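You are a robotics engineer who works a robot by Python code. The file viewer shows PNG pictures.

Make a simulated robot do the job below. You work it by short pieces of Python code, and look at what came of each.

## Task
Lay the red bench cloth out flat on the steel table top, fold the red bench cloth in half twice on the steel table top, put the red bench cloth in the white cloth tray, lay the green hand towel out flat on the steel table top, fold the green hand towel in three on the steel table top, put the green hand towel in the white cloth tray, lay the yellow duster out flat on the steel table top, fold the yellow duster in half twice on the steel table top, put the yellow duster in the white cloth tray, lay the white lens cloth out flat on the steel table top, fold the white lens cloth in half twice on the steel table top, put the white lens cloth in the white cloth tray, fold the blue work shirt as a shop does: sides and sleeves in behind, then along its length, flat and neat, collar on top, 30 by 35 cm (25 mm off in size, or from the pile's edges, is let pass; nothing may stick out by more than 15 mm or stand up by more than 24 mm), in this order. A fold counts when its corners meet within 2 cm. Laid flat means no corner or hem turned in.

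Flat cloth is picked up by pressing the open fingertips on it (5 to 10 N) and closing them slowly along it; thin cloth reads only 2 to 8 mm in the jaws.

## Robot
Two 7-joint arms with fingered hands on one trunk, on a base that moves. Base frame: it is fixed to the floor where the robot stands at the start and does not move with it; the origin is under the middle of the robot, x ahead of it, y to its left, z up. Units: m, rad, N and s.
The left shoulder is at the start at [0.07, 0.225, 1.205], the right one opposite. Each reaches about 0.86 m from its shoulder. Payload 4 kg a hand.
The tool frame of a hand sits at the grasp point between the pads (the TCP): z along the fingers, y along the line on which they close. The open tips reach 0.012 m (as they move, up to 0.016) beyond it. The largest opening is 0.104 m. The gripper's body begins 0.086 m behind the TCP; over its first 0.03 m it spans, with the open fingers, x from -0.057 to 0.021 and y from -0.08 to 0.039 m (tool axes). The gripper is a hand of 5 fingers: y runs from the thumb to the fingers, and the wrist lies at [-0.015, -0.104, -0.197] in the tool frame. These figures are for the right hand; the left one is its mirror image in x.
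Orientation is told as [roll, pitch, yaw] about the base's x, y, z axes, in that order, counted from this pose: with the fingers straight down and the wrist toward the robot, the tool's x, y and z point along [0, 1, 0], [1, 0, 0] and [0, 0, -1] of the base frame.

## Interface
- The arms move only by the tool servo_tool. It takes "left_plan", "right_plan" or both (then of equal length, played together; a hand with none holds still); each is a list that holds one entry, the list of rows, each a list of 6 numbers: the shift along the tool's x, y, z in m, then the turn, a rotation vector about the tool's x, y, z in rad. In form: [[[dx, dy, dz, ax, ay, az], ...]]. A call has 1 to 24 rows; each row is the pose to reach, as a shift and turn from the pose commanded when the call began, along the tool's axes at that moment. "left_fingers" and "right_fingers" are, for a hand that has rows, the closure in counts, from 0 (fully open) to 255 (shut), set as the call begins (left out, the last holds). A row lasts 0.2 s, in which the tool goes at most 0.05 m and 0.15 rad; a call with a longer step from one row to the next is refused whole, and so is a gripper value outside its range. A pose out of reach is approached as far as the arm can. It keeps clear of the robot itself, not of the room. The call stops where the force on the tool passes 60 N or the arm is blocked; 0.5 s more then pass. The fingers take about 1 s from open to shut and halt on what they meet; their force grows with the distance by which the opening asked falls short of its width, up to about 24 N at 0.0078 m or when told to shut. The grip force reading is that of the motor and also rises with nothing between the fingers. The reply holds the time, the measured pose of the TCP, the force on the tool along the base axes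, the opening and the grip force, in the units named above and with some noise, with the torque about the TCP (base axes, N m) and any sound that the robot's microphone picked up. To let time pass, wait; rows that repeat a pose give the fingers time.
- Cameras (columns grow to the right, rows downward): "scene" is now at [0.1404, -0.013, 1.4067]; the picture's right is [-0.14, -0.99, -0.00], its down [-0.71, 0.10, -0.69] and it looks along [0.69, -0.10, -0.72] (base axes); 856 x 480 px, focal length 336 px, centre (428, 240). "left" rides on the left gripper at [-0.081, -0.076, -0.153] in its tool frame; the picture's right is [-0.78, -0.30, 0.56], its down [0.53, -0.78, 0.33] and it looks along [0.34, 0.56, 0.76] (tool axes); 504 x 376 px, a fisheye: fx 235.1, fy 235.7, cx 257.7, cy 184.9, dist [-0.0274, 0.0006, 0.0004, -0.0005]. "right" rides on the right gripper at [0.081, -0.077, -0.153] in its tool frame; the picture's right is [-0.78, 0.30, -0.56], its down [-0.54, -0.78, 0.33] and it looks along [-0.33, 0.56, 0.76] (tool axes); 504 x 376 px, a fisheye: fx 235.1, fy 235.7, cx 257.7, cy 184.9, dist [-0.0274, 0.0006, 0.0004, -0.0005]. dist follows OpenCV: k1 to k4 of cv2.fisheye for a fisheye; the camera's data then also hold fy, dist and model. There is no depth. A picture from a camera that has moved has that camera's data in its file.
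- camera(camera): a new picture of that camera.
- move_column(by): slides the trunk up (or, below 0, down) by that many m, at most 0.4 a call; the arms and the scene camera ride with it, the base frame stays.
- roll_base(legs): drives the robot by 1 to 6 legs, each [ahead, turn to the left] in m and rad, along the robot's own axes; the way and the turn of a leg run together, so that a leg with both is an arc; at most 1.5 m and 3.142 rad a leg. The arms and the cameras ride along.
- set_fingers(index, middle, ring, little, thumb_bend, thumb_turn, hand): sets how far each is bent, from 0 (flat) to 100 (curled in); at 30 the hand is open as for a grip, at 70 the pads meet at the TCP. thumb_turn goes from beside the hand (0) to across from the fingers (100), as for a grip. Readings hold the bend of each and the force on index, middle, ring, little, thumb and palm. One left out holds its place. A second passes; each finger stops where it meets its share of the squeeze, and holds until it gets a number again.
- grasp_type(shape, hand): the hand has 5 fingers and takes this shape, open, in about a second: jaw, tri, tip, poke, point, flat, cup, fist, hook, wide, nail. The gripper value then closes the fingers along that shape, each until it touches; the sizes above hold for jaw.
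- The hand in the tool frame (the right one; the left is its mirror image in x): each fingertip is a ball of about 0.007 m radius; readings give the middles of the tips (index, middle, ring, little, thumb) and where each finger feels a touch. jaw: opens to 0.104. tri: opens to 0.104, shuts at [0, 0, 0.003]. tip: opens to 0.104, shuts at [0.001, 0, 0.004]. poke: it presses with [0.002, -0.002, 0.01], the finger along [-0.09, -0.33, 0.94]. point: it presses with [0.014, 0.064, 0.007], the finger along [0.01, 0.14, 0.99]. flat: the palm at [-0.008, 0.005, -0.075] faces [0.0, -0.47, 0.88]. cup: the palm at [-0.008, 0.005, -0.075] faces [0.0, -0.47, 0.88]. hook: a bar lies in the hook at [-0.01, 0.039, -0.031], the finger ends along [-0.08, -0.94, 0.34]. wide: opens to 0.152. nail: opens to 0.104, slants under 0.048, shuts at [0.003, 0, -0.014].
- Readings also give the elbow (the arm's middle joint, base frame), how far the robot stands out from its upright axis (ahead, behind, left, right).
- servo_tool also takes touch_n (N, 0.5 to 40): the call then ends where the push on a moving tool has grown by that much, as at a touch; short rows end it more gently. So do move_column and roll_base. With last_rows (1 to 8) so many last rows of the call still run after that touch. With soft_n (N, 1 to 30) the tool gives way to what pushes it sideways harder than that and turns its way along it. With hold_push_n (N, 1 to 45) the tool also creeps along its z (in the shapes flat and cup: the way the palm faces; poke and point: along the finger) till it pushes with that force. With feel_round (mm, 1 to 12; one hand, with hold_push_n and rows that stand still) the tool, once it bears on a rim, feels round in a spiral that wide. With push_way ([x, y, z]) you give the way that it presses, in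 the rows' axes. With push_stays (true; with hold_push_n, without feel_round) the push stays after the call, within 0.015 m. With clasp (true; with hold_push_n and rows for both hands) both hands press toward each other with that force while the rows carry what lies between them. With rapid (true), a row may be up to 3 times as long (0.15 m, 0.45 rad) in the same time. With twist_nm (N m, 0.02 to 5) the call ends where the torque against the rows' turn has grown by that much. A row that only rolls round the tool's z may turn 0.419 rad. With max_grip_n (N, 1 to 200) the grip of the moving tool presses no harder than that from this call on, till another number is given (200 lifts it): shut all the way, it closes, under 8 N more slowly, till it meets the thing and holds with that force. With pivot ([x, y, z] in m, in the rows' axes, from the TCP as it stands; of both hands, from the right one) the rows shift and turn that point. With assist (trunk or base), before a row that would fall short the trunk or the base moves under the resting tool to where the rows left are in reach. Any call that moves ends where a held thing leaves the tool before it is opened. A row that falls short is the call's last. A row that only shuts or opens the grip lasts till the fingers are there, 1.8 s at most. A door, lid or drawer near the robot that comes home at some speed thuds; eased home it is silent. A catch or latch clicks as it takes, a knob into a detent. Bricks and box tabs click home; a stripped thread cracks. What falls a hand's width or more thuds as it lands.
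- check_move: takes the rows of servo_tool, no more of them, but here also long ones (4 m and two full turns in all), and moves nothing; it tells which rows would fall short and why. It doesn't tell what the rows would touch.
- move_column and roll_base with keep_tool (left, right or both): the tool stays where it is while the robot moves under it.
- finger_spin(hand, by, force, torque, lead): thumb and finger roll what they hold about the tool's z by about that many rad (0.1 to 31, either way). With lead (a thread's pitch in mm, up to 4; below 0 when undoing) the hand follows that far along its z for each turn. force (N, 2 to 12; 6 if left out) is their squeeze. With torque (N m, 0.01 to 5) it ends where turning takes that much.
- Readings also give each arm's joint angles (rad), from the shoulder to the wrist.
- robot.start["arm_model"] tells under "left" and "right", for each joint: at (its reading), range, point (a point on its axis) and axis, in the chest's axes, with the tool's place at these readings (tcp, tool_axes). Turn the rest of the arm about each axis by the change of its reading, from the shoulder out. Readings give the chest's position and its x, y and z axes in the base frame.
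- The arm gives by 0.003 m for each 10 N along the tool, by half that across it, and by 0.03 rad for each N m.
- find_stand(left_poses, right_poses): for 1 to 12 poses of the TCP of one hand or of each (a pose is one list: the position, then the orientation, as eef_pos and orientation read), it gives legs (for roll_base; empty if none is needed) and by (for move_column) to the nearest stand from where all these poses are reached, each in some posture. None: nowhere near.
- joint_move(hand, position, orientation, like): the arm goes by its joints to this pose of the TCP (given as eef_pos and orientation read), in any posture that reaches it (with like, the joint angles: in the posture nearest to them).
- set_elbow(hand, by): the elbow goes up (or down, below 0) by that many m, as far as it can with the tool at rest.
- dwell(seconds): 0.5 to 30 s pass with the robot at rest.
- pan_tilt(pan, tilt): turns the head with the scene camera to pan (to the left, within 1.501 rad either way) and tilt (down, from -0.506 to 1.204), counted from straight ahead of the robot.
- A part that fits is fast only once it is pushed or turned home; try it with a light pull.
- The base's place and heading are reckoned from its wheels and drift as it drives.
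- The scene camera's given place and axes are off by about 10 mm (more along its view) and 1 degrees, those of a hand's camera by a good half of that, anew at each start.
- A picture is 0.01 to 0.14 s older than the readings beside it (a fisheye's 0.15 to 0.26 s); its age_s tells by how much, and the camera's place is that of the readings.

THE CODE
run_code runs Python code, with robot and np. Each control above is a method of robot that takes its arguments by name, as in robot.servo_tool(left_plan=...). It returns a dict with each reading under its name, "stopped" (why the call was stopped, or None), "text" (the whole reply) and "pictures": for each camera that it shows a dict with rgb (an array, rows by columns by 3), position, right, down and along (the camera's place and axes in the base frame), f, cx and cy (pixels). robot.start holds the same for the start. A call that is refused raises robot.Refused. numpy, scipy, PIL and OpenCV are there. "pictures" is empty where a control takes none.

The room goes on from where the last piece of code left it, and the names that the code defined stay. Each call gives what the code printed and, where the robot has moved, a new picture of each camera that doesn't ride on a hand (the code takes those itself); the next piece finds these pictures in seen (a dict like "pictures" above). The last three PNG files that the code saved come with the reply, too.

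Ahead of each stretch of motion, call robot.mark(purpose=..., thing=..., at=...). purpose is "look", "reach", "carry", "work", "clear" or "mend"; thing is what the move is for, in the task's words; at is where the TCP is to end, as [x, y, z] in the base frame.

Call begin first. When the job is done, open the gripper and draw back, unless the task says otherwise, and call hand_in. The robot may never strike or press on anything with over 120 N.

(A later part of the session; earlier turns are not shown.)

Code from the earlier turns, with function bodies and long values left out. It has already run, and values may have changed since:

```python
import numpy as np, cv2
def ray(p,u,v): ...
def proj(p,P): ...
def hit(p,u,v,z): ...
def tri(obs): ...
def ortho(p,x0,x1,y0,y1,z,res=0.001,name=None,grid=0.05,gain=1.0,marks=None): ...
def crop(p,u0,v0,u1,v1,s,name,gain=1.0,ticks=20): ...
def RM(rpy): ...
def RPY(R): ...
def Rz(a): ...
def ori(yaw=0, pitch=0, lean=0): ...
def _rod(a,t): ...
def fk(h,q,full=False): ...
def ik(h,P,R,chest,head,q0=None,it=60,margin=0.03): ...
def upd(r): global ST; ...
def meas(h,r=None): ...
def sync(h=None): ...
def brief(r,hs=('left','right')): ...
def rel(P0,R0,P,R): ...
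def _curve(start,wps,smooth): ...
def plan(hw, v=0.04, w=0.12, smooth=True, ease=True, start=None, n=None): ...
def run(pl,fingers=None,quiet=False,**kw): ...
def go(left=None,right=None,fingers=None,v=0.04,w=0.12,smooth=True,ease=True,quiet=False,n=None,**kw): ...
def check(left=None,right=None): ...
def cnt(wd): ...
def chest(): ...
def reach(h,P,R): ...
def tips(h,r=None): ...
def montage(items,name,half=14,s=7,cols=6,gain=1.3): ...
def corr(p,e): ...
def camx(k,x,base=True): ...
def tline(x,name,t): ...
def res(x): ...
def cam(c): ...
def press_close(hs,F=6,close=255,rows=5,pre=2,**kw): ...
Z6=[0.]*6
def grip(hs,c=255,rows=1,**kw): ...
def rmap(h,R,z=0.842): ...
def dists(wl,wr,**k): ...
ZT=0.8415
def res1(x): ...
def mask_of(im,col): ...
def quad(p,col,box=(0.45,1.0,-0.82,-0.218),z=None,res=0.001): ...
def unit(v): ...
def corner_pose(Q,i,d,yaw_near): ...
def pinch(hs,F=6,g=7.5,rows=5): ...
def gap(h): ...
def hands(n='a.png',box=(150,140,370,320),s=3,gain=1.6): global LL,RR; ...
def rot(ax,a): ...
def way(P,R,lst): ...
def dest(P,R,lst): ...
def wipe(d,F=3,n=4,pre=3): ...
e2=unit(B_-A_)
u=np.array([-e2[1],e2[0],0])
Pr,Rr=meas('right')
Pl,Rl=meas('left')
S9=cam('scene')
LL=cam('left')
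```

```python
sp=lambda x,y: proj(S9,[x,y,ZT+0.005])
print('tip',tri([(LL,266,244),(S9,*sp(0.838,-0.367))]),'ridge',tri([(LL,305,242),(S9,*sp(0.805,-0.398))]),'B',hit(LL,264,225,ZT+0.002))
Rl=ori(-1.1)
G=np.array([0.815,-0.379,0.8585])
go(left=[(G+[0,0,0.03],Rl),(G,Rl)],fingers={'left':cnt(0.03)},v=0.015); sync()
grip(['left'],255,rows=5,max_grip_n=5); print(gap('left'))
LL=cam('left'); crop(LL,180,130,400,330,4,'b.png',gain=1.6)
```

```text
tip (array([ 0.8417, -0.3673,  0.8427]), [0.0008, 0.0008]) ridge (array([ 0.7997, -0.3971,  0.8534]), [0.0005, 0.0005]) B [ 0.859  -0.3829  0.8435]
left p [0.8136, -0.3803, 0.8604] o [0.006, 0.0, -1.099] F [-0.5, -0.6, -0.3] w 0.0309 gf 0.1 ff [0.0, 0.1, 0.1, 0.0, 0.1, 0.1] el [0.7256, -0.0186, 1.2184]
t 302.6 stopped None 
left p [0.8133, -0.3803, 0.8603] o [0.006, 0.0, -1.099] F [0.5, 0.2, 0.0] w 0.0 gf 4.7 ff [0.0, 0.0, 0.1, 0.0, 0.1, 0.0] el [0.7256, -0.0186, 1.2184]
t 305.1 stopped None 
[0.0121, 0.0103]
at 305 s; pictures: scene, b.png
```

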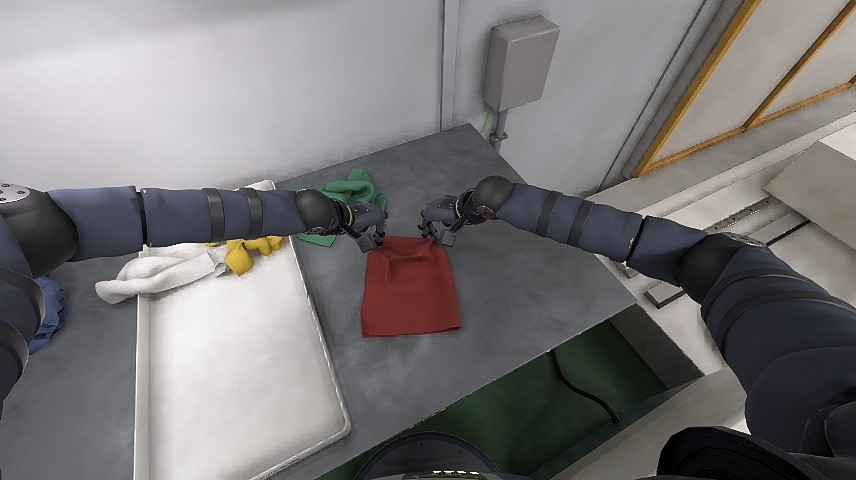

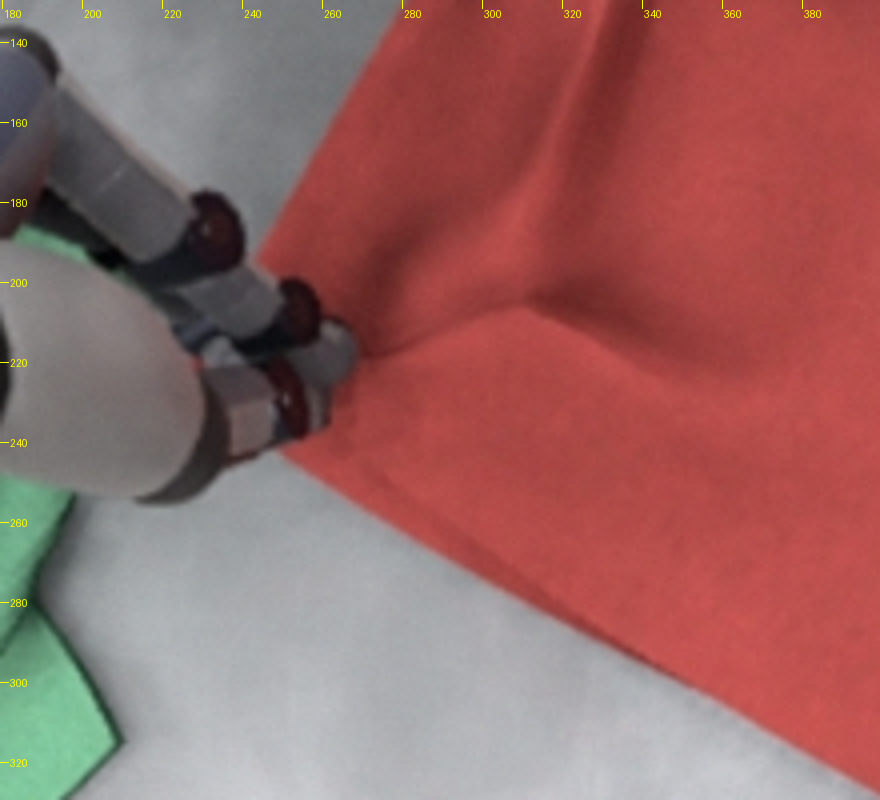

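```python
robot.mark(purpose='work',thing='red bench cloth, smooth the top layer',at=[0.835,-0.40,0.855])
grip(['left','right'],cnt(0.04))
Pl,Rl=meas('left');Pr,Rr=meas('right')
RlP=ori(-1.5);RrW=ori(0.9)
go(left=[(Pl+[0,0,0.035],Rl),([0.70,-0.335,0.90],RlP),([0.665,-0.335,0.875],RlP),([0.665,-0.335,0.852],RlP)],
   right=[(Pr+[0,0,0.035],Rr),([0.78,-0.48,0.905],ori(0.6)),([0.805,-0.42,0.895],RrW),([0.812,-0.395,0.875],RrW)],fingers={'left':cnt(0.04),'right':cnt(0.004)},v=0.028); sync()
S9=cam('scene'); RR=cam('right'); ortho(RR,0.68,0.92,-0.58,-0.30,ZT+0.005,res=0.0004,name='a.png',gain=1.8,grid=0.02)
```

```text
left p [0.8133, -0.3803, 0.8602] o [0.006, 0.0, -1.099] F [0.6, 0.0, -0.1] w 0.0397 gf 0.1 ff [0.0, 0.0, 0.0, 0.0, 0.1, 0.1] el [0.7256, -0.0186, 1.2184]
right p [0.758, -0.5071, 0.8632] o [0.003, -0.003, 0.394] F [-0.2, -0.3, 0.4] w 0.0374 gf 0.2 ff [0.0, 0.0, 0.0, 0.0, 0.1, 0.0] el [0.3974, -0.7055, 1.116]
t 306.3 stopped None 
left p [0.6652, -0.3342, 0.8532] o [-0.006, -0.001, -1.503] F [-0.4, 0.4, 4.1] w 0.0403 gf 0.0 ff [0.1, 0.1, 0.0, 0.1, 0.0, 0.1] el [0.7142, 0.039, 1.206]
right p [0.8118, -0.3934, 0.8746] o [0.0, 0.002, 0.9] F [-0.2, 0.3, 0.2] w 0.003 gf 0.1 ff [0.0, 0.0, 0.0, 0.1, 0.0, 0.0] el [0.485, -0.6245, 1.1226]
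t 309.2 stopped None
at 309 s; pictures: scene, a.png
```

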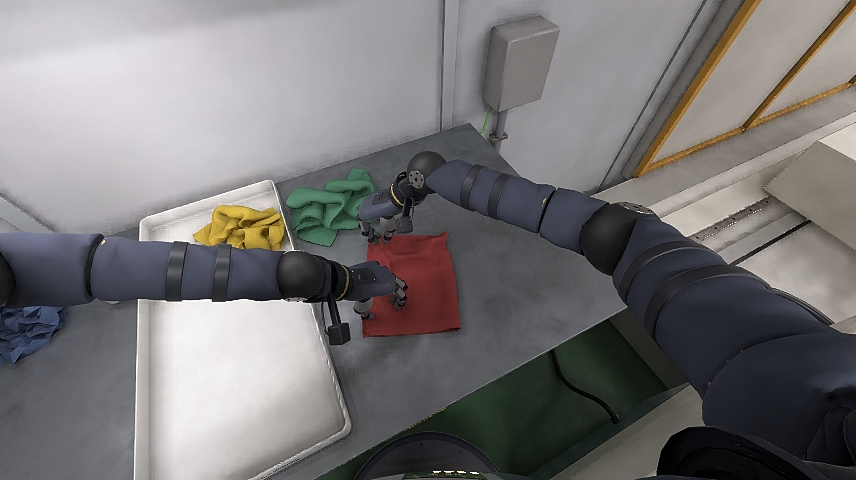

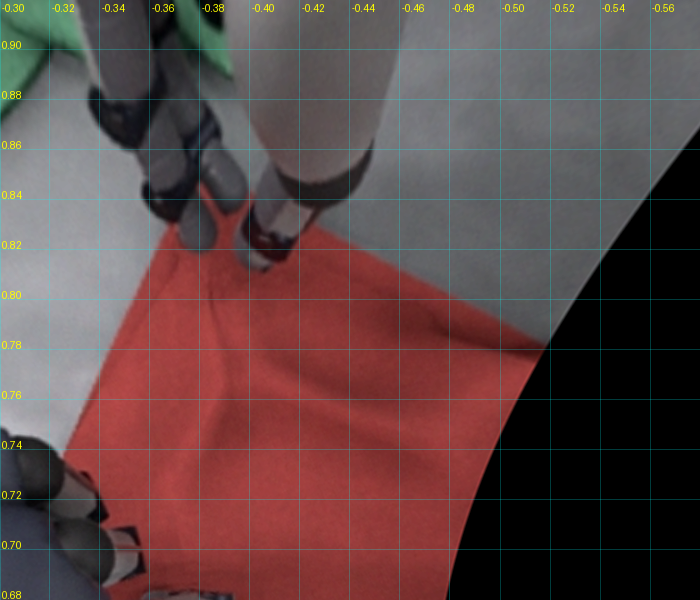

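```python
e2=np.array([0.903,-0.43,0]);u=np.array([0.43,0.903,0])
go(right=[([0.801,-0.392,0.8545],RrW)],v=0.012); sync('right')
P,R=meas('right')
r=upd(robot.servo_tool(right_plan=[[Z6]*2+[rel(P,R,P+0.025*e2*(k+1)/6,R) for k in range(6)]],hold_push_n=2)); brief(r); sync('right')
P,R=meas('right')
go(right=[(P+[0,0,0.03],R),([0.80,-0.50,0.92],ori(0.5))],v=0.025); sync('right')
S9=cam('scene'); ortho(S9,0.55,0.92,-0.6,-0.24,ZT+0.005,res=0.0005,name='a.png',gain=1.5,grid=0.02)
RR=cam('right'); crop(RR,80,100,330,330,4,'b.png',gain=1.8)
```

```text
right p [0.8017, -0.3927, 0.8541] o [-0.002, -0.002, 0.898] F [0.8, -0.3, 2.3] w 0.003 gf 0.0 ff [0.0, 0.1, 0.1, 0.1, 0.0, 0.0] el [0.4783, -0.6211, 1.1134]
t 310.1 stopped None 
left p [0.6654, -0.3343, 0.8532] o [-0.006, -0.002, -1.503] F [1.9, -0.7, 3.0] w 0.032 gf 1.7 ff [0.0, 0.0, 0.1, 0.1, 0.0, 0.1] el [0.7137, 0.0357, 1.2049]
right p [0.8251, -0.4029, 0.8536] o [0.003, 0.0, 0.901] F [-2.0, 0.7, 1.7] w 0.0046 gf 0.0 ff [0.1, 0.0, 0.1, 0.1, 0.1, 0.1] el [0.4901, -0.609, 1.1157]
t 312.2 stopped None 
right p [0.8001, -0.5012, 0.9196] o [-0.003, -0.005, 0.493] F [-0.3, 1.2, -0.6] w 0.0046 gf 0.0 ff [0.0, 0.1, 0.0, 0.0, 0.1, 0.0] el [0.4325, -0.6952, 1.1465]
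t 314.3 stopped None
at 314 s; pictures: scene, a.png, b.png
```

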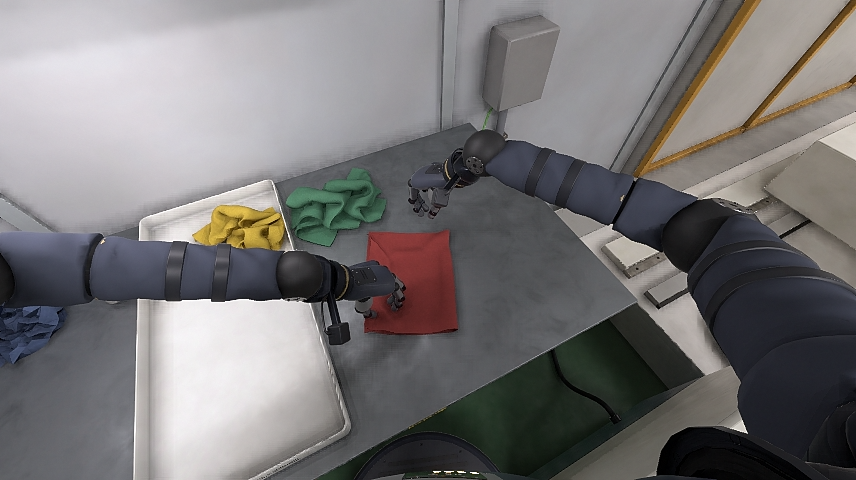

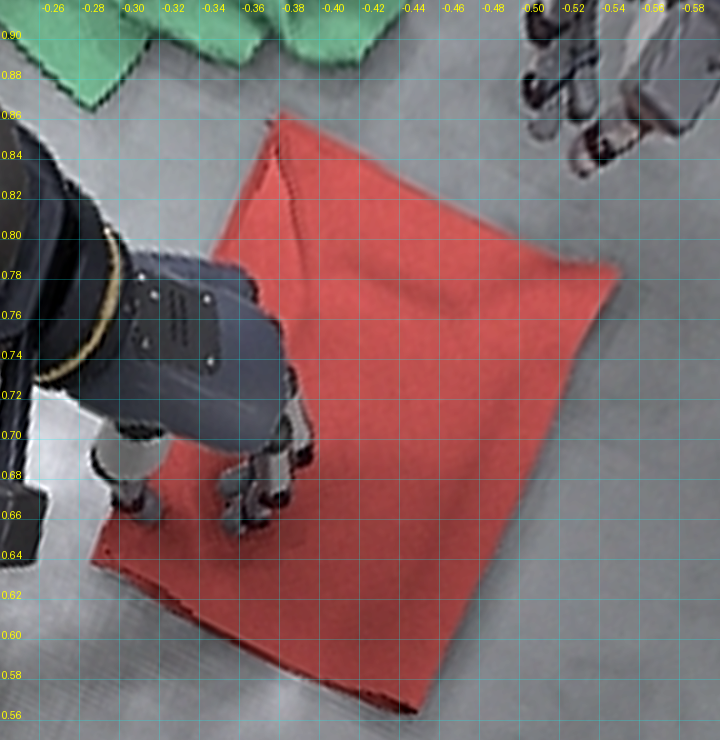

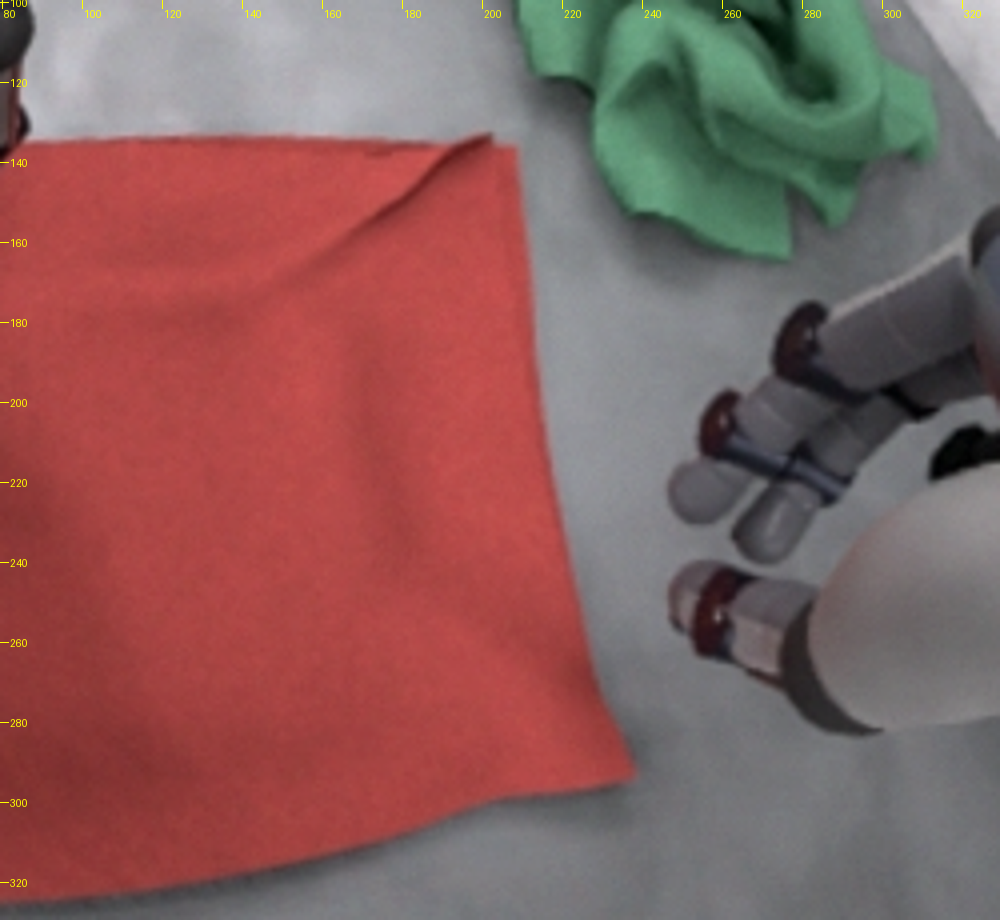

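```python
B_=np.array([0.863,-0.381,0]);A_=np.array([0.639,-0.286,0]); e2=unit(B_-A_); u=np.array([-e2[1],e2[0],0]); yaw0=np.arctan2(e2[1],e2[0])
pL=B_-0.022*u-0.021*e2; pR=B_-0.165*u-0.024*e2
Rl=ori(yaw0-0.55);Rr=ori(yaw0+0.7)
Pl,R_=meas('left')
wl=[(Pl+[0,0,0.035],R_),(pL+[-0.02,0.01,0.90],Rl),(pL+[0,0,0.88],Rl),(pL+[0,0,0.852],Rl)]
wr=[(pR+[0.01,0,0.92],Rr),(pR+[0,0,0.91],Rr),(pR+[0,0,0.885],Rr),(pR+[0,0,0.852],Rr)]
r=check(left=wl,right=wr)
if 'every row is in reach' in r['text']:
    robot.mark(purpose='reach',thing='red bench cloth, far corners',at=[float(v) for v in wl[-1][0]])
    go(left=wl,right=wr,fingers={'left':cnt(0.040),'right':cnt(0.044)},v=0.028); sync()
    hands('a.png')
```

```text
every row is in reach
left fingertips at the last pose, as now bent (base frame): [[0.841, -0.414, 0.847], [0.855, -0.404, 0.848], [0.852, -0.372, 0.908], [0.86, -0.364, 0.914], [0.823, -0.374, 0.848]]
right fingertips at the last pose, as now bent (base frame): [[0.781, -0.511, 0.849], [0.787, -0.528, 0.849], [0.776, -0.548, 0.908], [0.779, -0.559, 0.915], [0.766, -0.525, 0.85]]
left p [0.8362, -0.393, 0.8537] o [0.0, -0.001, -0.949] F [0.7, -0.2, 2.5] w 0.0402 gf 0.1 ff [0.0, 0.0, 0.0, 0.0, 0.1, 0.0] el [0.7206, -0.0294, 1.1888]
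right p [0.7748, -0.523, 0.8518] o [-0.002, 0.001, 0.301] F [0.7, 0.0, 3.1] w 0.0431 gf 0.0 ff [0.1, 0.1, 0.0, 0.1, 0.0, 0.1] el [0.4031, -0.696, 1.1135]
t 317.2 stopped None
at 317 s; pictures: scene, a.png
```

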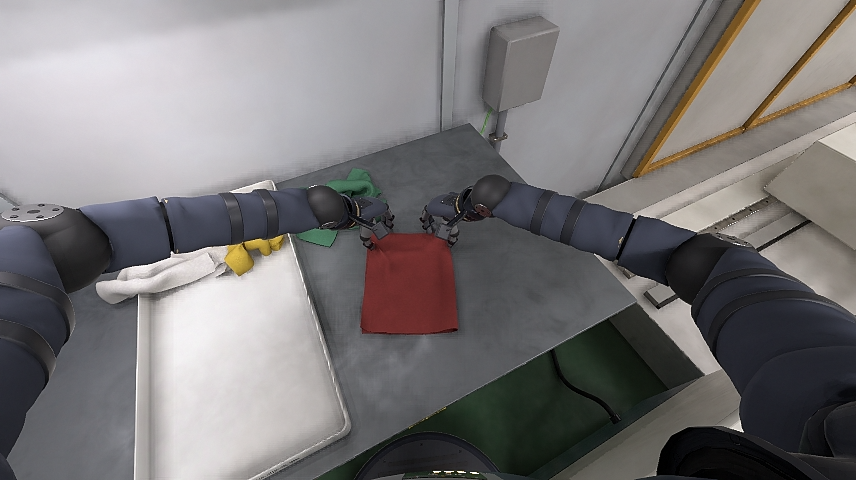

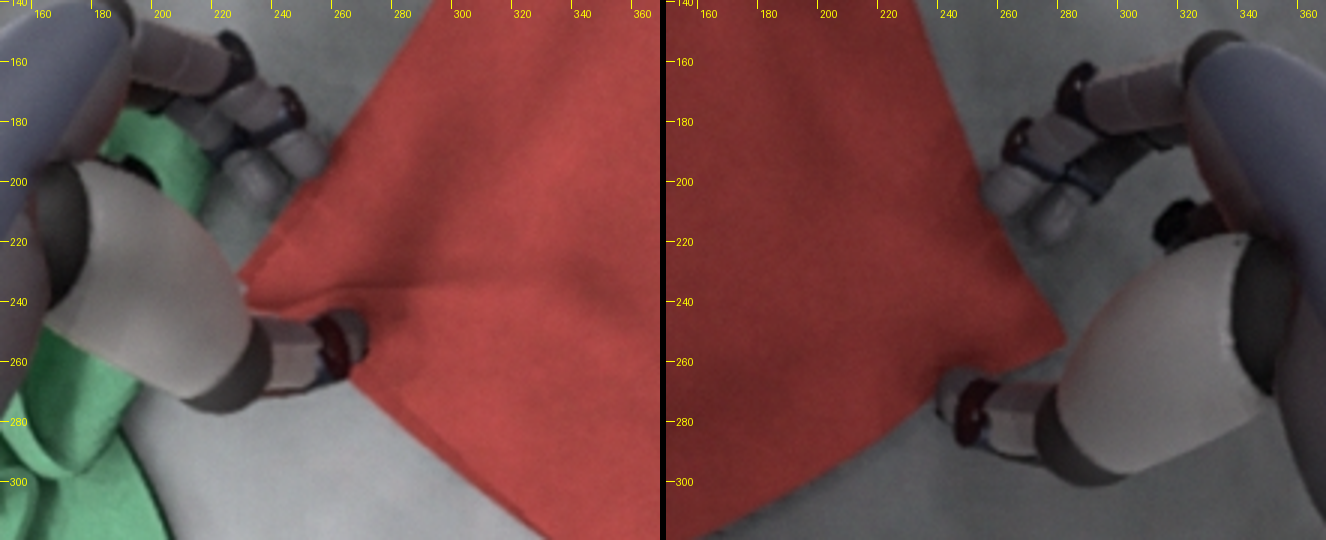

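```python
pinch(['left','right'],F=8,g=7.5,rows=9)
hands('a.png')
Pl,Rl=meas('left');Pr,Rr=meas('right')
robot.mark(purpose='work',thing='red bench cloth, second fold',at=[0.68,-0.33,0.88])
go(left=[(Pl-0.001*u+[0,0,0.012],Rl),(Pl-0.002*u-0.006*e2+[0,0,0.04],Rl)],right=[(Pr+0.001*u+[0,0,0.012],Rr),(Pr+0.002*u-0.006*e2+[0,0,0.04],Rr)],v=0.012,max_grip_n=6.5); sync(); print(gap('left'),gap('right'))
hands('b.png',box=(130,130,390,350),s=3)
```

```text
press [(0.8533, 7.7), (0.8517, 7.8)]
left p [0.835, -0.3943, 0.8542] o [-0.002, -0.007, -0.949] F [-0.9, -2.1, 8.2] w 0.0 gf 7.2 ff [0.1, 0.1, 0.0, 0.0, 0.0, 0.1] el [0.7179, -0.0297, 1.1869]
right p [0.7766, -0.5209, 0.8528] o [0.002, -0.008, 0.3] F [0.8, 2.5, 8.4] w 0.0 gf 0.0 ff [0.0, 1.4, 0.0, 0.0, 1.9, 0.0] el [0.4037, -0.694, 1.1082]
t 320.3 stopped None 
left gap [0.0185, 0.0217]
right gap [0.0216, 0.0177]
left p [0.83, -0.3941, 0.8882] o [-0.001, -0.001, -0.948] F [-0.8, -1.7, -0.6] w 0.0 gf 6.3 ff [0.0, 0.1, 0.0, 0.0, 0.0, 0.0] el [0.7241, -0.0207, 1.2067]
right p [0.7707, -0.5174, 0.8861] o [-0.002, 0.004, 0.301] F [-0.5, 0.2, -0.6] w 0.0 gf 6.9 ff [0.0, 0.1, 0.0, 0.1, 0.0, 0.0] el [0.4015, -0.7049, 1.1229]
t 322.2 stopped None 
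[0.0173, 0.0194] [0.0108, 0.013]
at 322 s; pictures: scene, a.png, b.png
```

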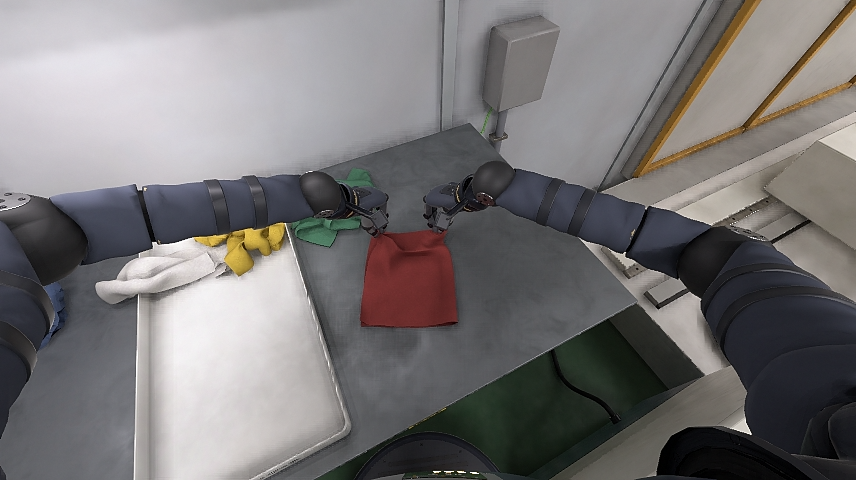

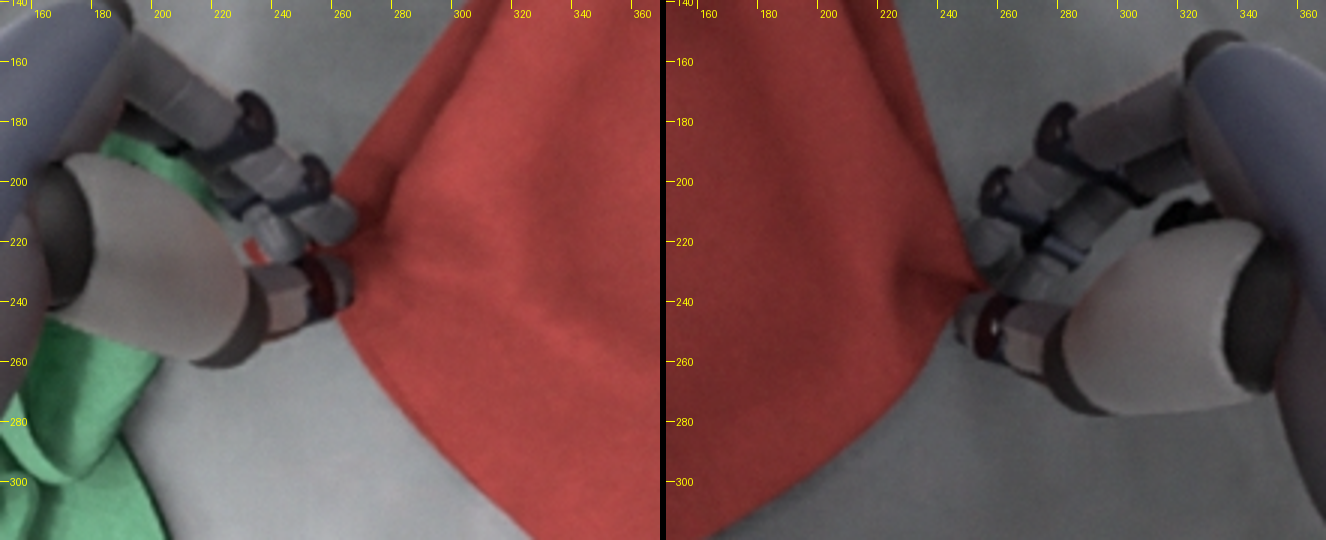

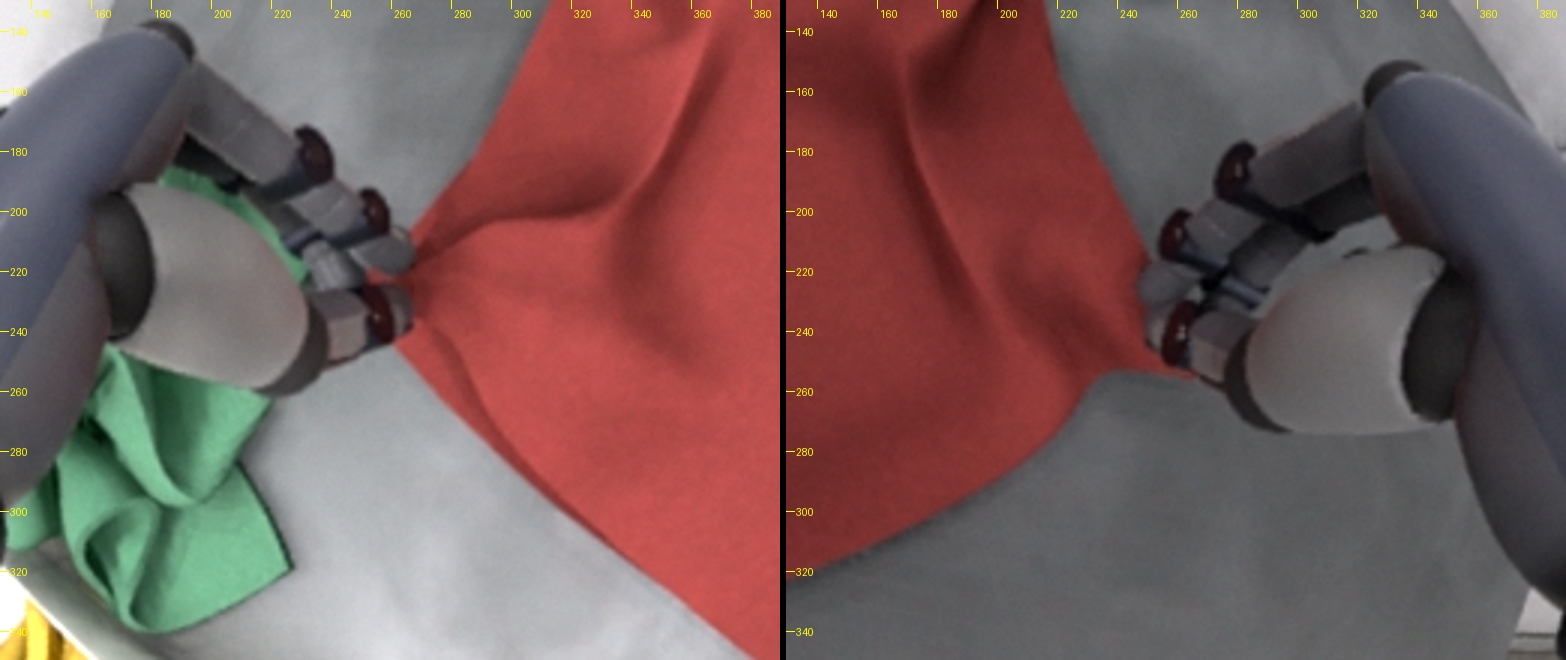

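```python
sync()
p=cam('scene')
ortho(p,0.45,1.0,-0.75,-0.15,ZT+0.003,name='o.png')
hands('h.png')
crop(p,300,100,700,400,3,'c.png')
print(meas('left'),meas('right'),gap('left'),gap('right'))
import inspect
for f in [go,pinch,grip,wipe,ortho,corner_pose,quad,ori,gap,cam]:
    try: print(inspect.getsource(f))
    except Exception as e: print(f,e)
```

```text
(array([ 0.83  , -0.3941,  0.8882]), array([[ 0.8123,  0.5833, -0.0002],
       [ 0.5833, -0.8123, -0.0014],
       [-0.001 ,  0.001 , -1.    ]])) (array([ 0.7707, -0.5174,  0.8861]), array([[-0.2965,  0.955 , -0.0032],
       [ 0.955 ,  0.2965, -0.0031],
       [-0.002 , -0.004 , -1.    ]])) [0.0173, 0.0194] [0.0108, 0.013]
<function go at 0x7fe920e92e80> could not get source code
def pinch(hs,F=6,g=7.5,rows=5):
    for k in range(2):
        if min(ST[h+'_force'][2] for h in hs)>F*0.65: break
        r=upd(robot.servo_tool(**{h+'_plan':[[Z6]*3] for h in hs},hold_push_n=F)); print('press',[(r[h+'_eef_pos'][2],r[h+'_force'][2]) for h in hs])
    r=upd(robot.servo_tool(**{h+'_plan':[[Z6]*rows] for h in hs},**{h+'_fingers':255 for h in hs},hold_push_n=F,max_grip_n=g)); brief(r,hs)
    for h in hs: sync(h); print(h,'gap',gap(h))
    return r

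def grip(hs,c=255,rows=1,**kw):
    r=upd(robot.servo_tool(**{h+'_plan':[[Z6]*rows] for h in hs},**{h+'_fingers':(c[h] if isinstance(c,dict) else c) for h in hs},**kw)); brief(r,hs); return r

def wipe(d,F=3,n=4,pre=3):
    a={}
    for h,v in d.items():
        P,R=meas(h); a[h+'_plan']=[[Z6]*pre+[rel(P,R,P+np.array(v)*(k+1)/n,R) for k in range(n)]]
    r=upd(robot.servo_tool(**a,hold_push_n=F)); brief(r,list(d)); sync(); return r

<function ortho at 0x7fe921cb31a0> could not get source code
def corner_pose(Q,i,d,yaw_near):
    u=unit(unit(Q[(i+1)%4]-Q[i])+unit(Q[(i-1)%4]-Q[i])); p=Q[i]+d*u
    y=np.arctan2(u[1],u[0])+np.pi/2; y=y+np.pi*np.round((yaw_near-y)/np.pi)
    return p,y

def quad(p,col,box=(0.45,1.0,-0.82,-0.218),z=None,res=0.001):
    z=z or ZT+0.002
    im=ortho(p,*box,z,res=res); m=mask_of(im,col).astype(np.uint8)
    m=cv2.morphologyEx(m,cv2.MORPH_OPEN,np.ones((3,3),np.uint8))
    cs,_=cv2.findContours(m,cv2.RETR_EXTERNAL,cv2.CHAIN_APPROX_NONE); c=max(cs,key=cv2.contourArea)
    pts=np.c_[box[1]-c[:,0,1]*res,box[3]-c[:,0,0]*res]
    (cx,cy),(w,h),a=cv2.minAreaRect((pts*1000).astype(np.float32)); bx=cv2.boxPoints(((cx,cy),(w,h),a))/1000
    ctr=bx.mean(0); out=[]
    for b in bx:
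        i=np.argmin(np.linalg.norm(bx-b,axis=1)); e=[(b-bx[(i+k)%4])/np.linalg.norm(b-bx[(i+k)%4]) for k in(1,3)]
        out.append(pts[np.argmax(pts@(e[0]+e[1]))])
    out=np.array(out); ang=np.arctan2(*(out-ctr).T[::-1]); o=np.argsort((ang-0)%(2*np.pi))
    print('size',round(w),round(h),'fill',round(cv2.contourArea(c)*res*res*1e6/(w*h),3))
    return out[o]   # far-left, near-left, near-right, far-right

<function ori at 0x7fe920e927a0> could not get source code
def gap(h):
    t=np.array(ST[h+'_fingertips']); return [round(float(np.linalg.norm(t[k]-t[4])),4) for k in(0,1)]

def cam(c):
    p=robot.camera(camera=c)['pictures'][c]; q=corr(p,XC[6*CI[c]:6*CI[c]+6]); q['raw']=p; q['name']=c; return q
at 322 s; pictures: o.png, h.png, c.png
```

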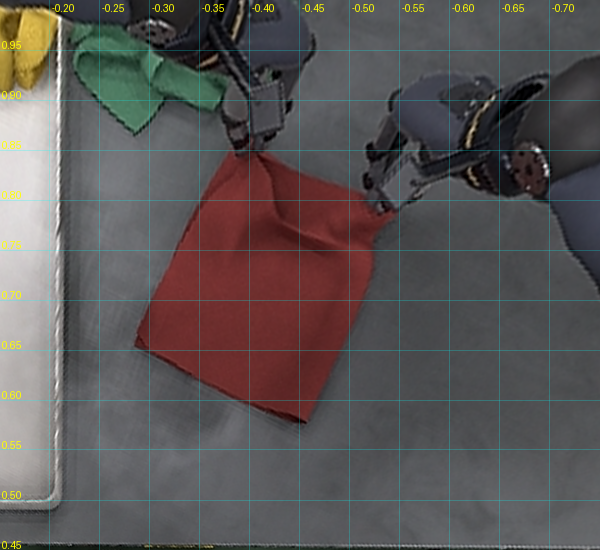

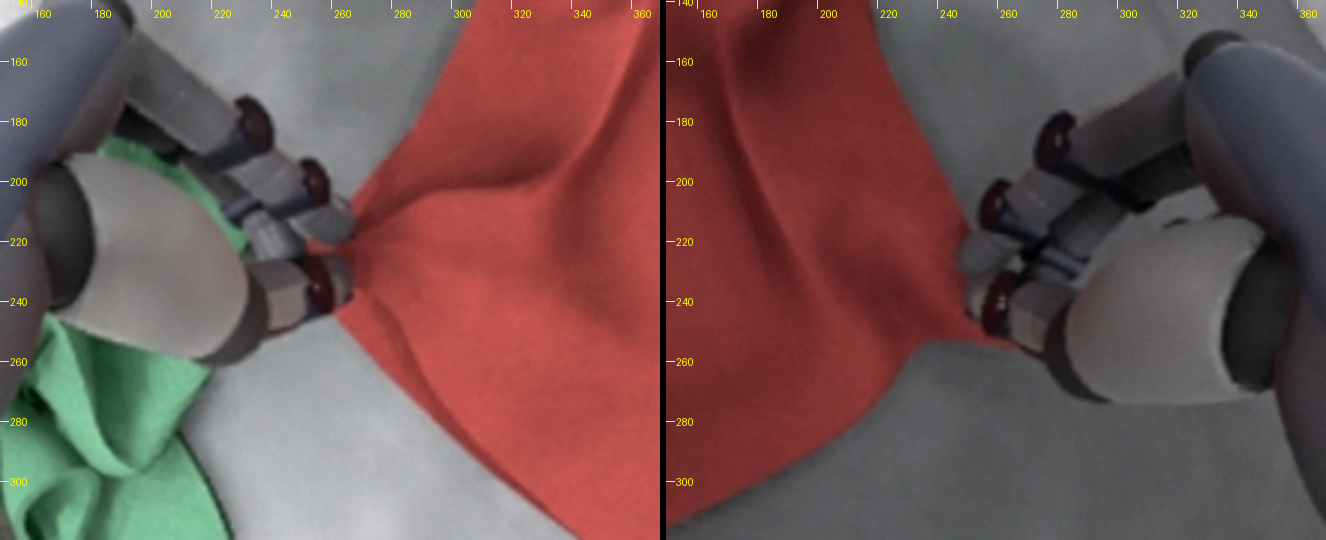

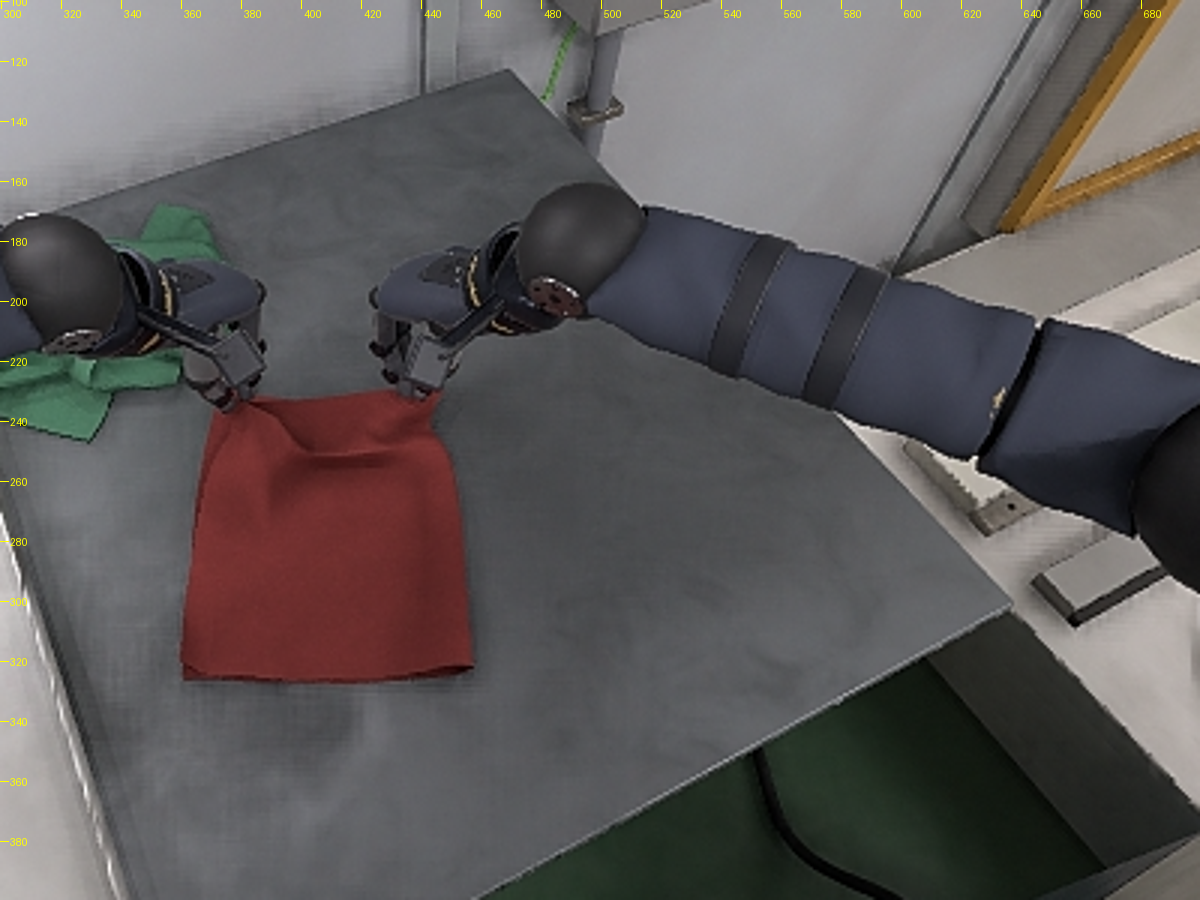

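```python
L=cam('left'); Rr=cam('right'); p=cam('scene')
crop(L,220,170,420,376,5,'l.png',gain=1.2)
crop(p,350,210,470,335,8,'c.png',gain=1.5)
crop(Rr,60,130,300,376,4,'r.png',gain=1.5)
```

```text
at 322 s; pictures: l.png, c.png, r.png
```

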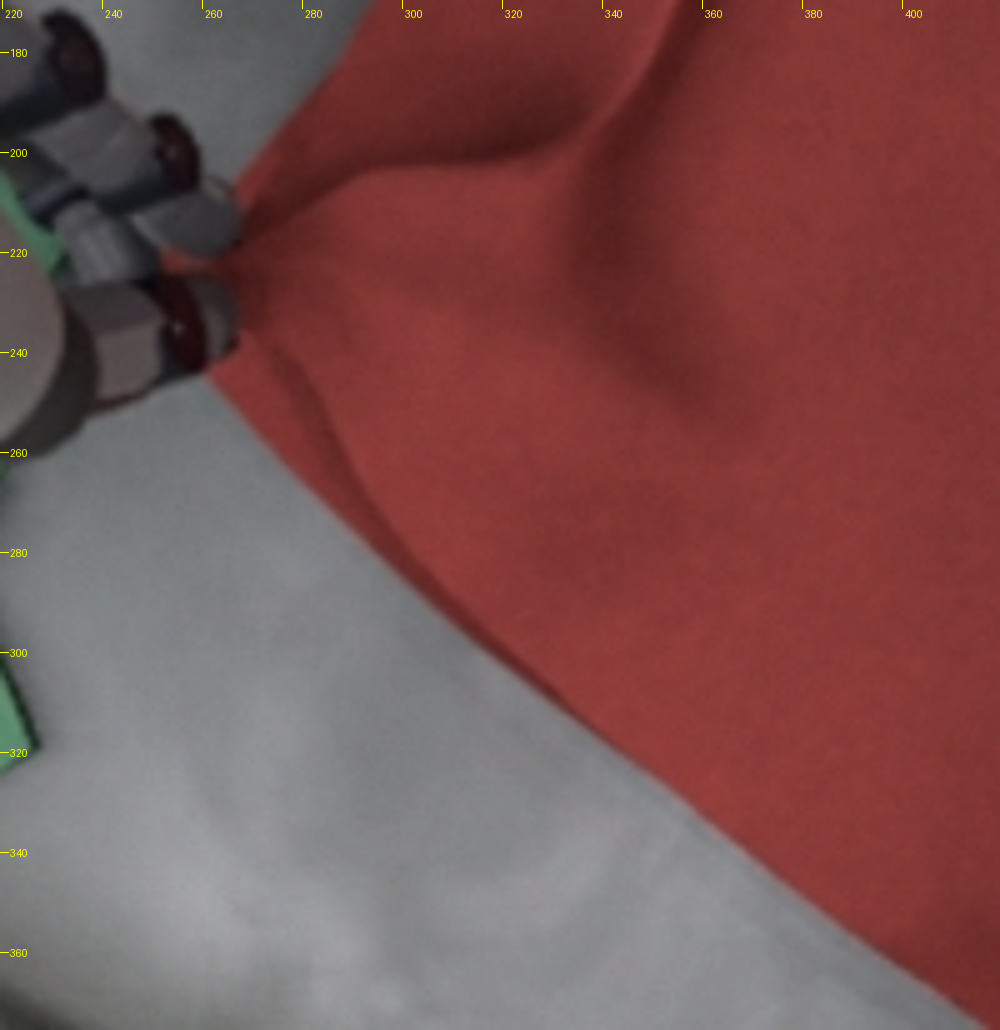

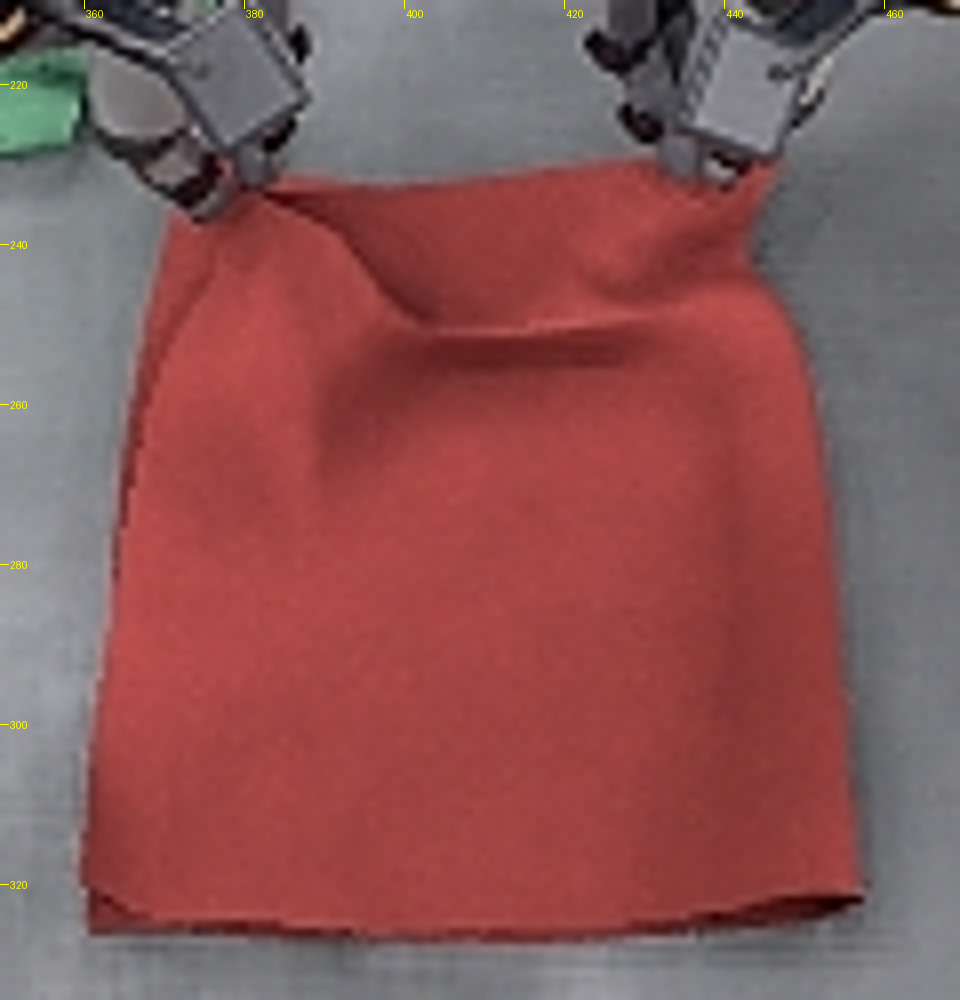

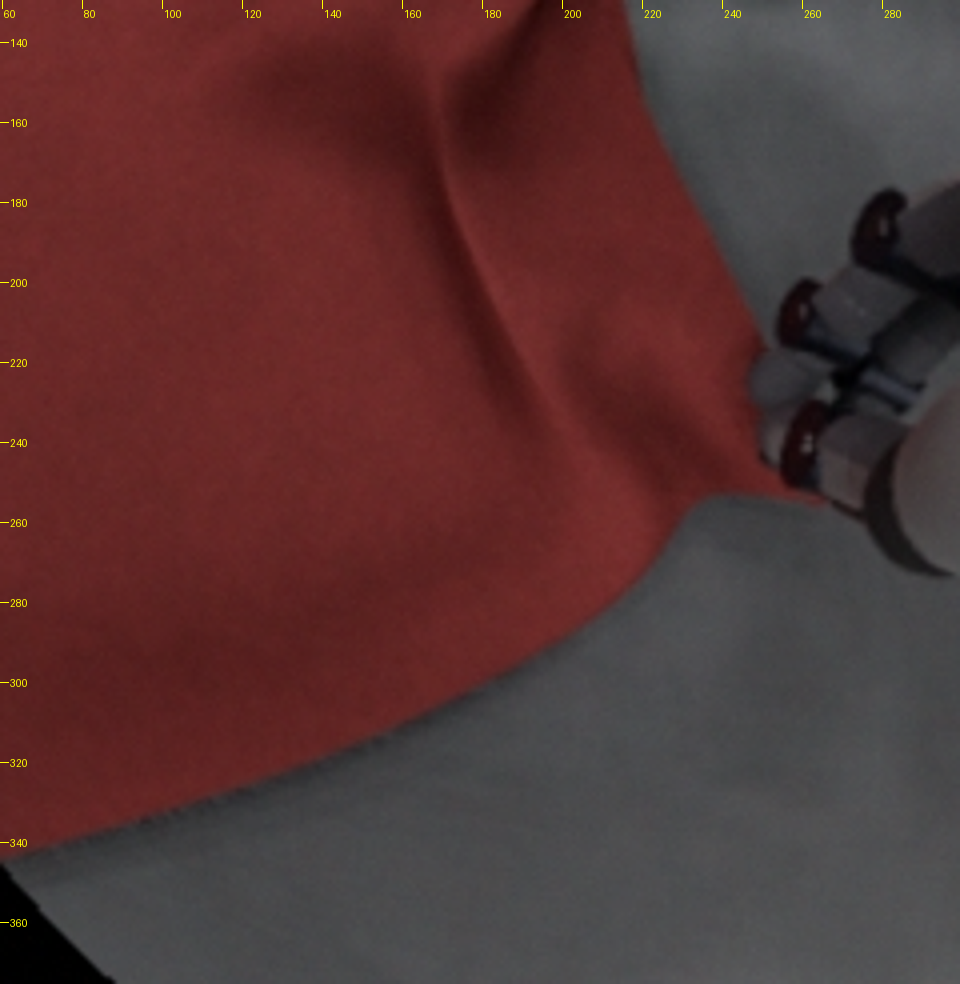

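```python
for z in [ZT+0.002,ZT+0.01,ZT+0.02,ZT+0.03]:
    print(z)
    print(' L',[np.round(hit(L,u,v,z)[:2],3) for u,v in [(262,245),(280,266),(300,286),(330,309),(380,349),(415,375)]])
    print(' S',[np.round(hit(p,u,v,z)[:2],3) for u,v in [(371,235),(368.5,246),(365.5,262),(363,285),(360.5,310)]])
print(tips('left'))
print(np.round(hit(p,360.5,326,ZT+0.002),3),np.round(hit(p,457,322,ZT+0.012),3),np.round(hit(p,447,230,ZT+0.012),3))
```

```text
0.8435
 L [array([ 0.842, -0.375]), array([ 0.816, -0.358]), array([ 0.791, -0.344]), array([ 0.759, -0.329]), array([ 0.705, -0.302]), array([ 0.666, -0.282])]
 S [array([ 0.855, -0.382]), array([ 0.828, -0.365]), array([ 0.791, -0.344]), array([ 0.739, -0.319]), array([ 0.688, -0.295])]
0.8515
 L [array([ 0.836, -0.375]), array([ 0.812, -0.359]), array([ 0.788, -0.345]), array([ 0.756, -0.331]), array([ 0.705, -0.305]), array([ 0.667, -0.285])]
 S [array([ 0.849, -0.381]), array([ 0.822, -0.364]), array([ 0.785, -0.343]), array([ 0.734, -0.319]), array([ 0.683, -0.295])]
0.8615
 L [array([ 0.83 , -0.375]), array([ 0.806, -0.36 ]), array([ 0.784, -0.347]), array([ 0.754, -0.333]), array([ 0.706, -0.309]), array([ 0.669, -0.29 ])]
 S [array([ 0.841, -0.379]), array([ 0.815, -0.363]), array([ 0.778, -0.343]), array([ 0.728, -0.318]), array([ 0.678, -0.295])]
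0.8715
 L [array([ 0.823, -0.375]), array([ 0.801, -0.36 ]), array([ 0.78 , -0.348]), array([ 0.751, -0.335]), array([ 0.706, -0.312]), array([ 0.671, -0.294])]
 S [array([ 0.834, -0.378]), array([ 0.808, -0.362]), array([ 0.772, -0.342]), array([ 0.722, -0.318]), array([ 0.673, -0.295])]
[[ 0.8251 -0.4024  0.8837]
 [ 0.8401 -0.3925  0.8846]
 [ 0.8499 -0.3766  0.9528]
 [ 0.8566 -0.3688  0.9587]
 [ 0.822  -0.3855  0.8849]]
[ 0.656 -0.284  0.844] [ 0.575 -0.453  0.854] [ 0.781 -0.543  0.854]
at 322 s; pictures: none, as the robot has not moved
```

```python
crop(Rr,100,0,340,200,5,'r.png',gain=1.6)
crop(L,220,0,460,240,4,'l.png',gain=1.4)
```

```text
at 322 s; pictures: r.png, l.png
```

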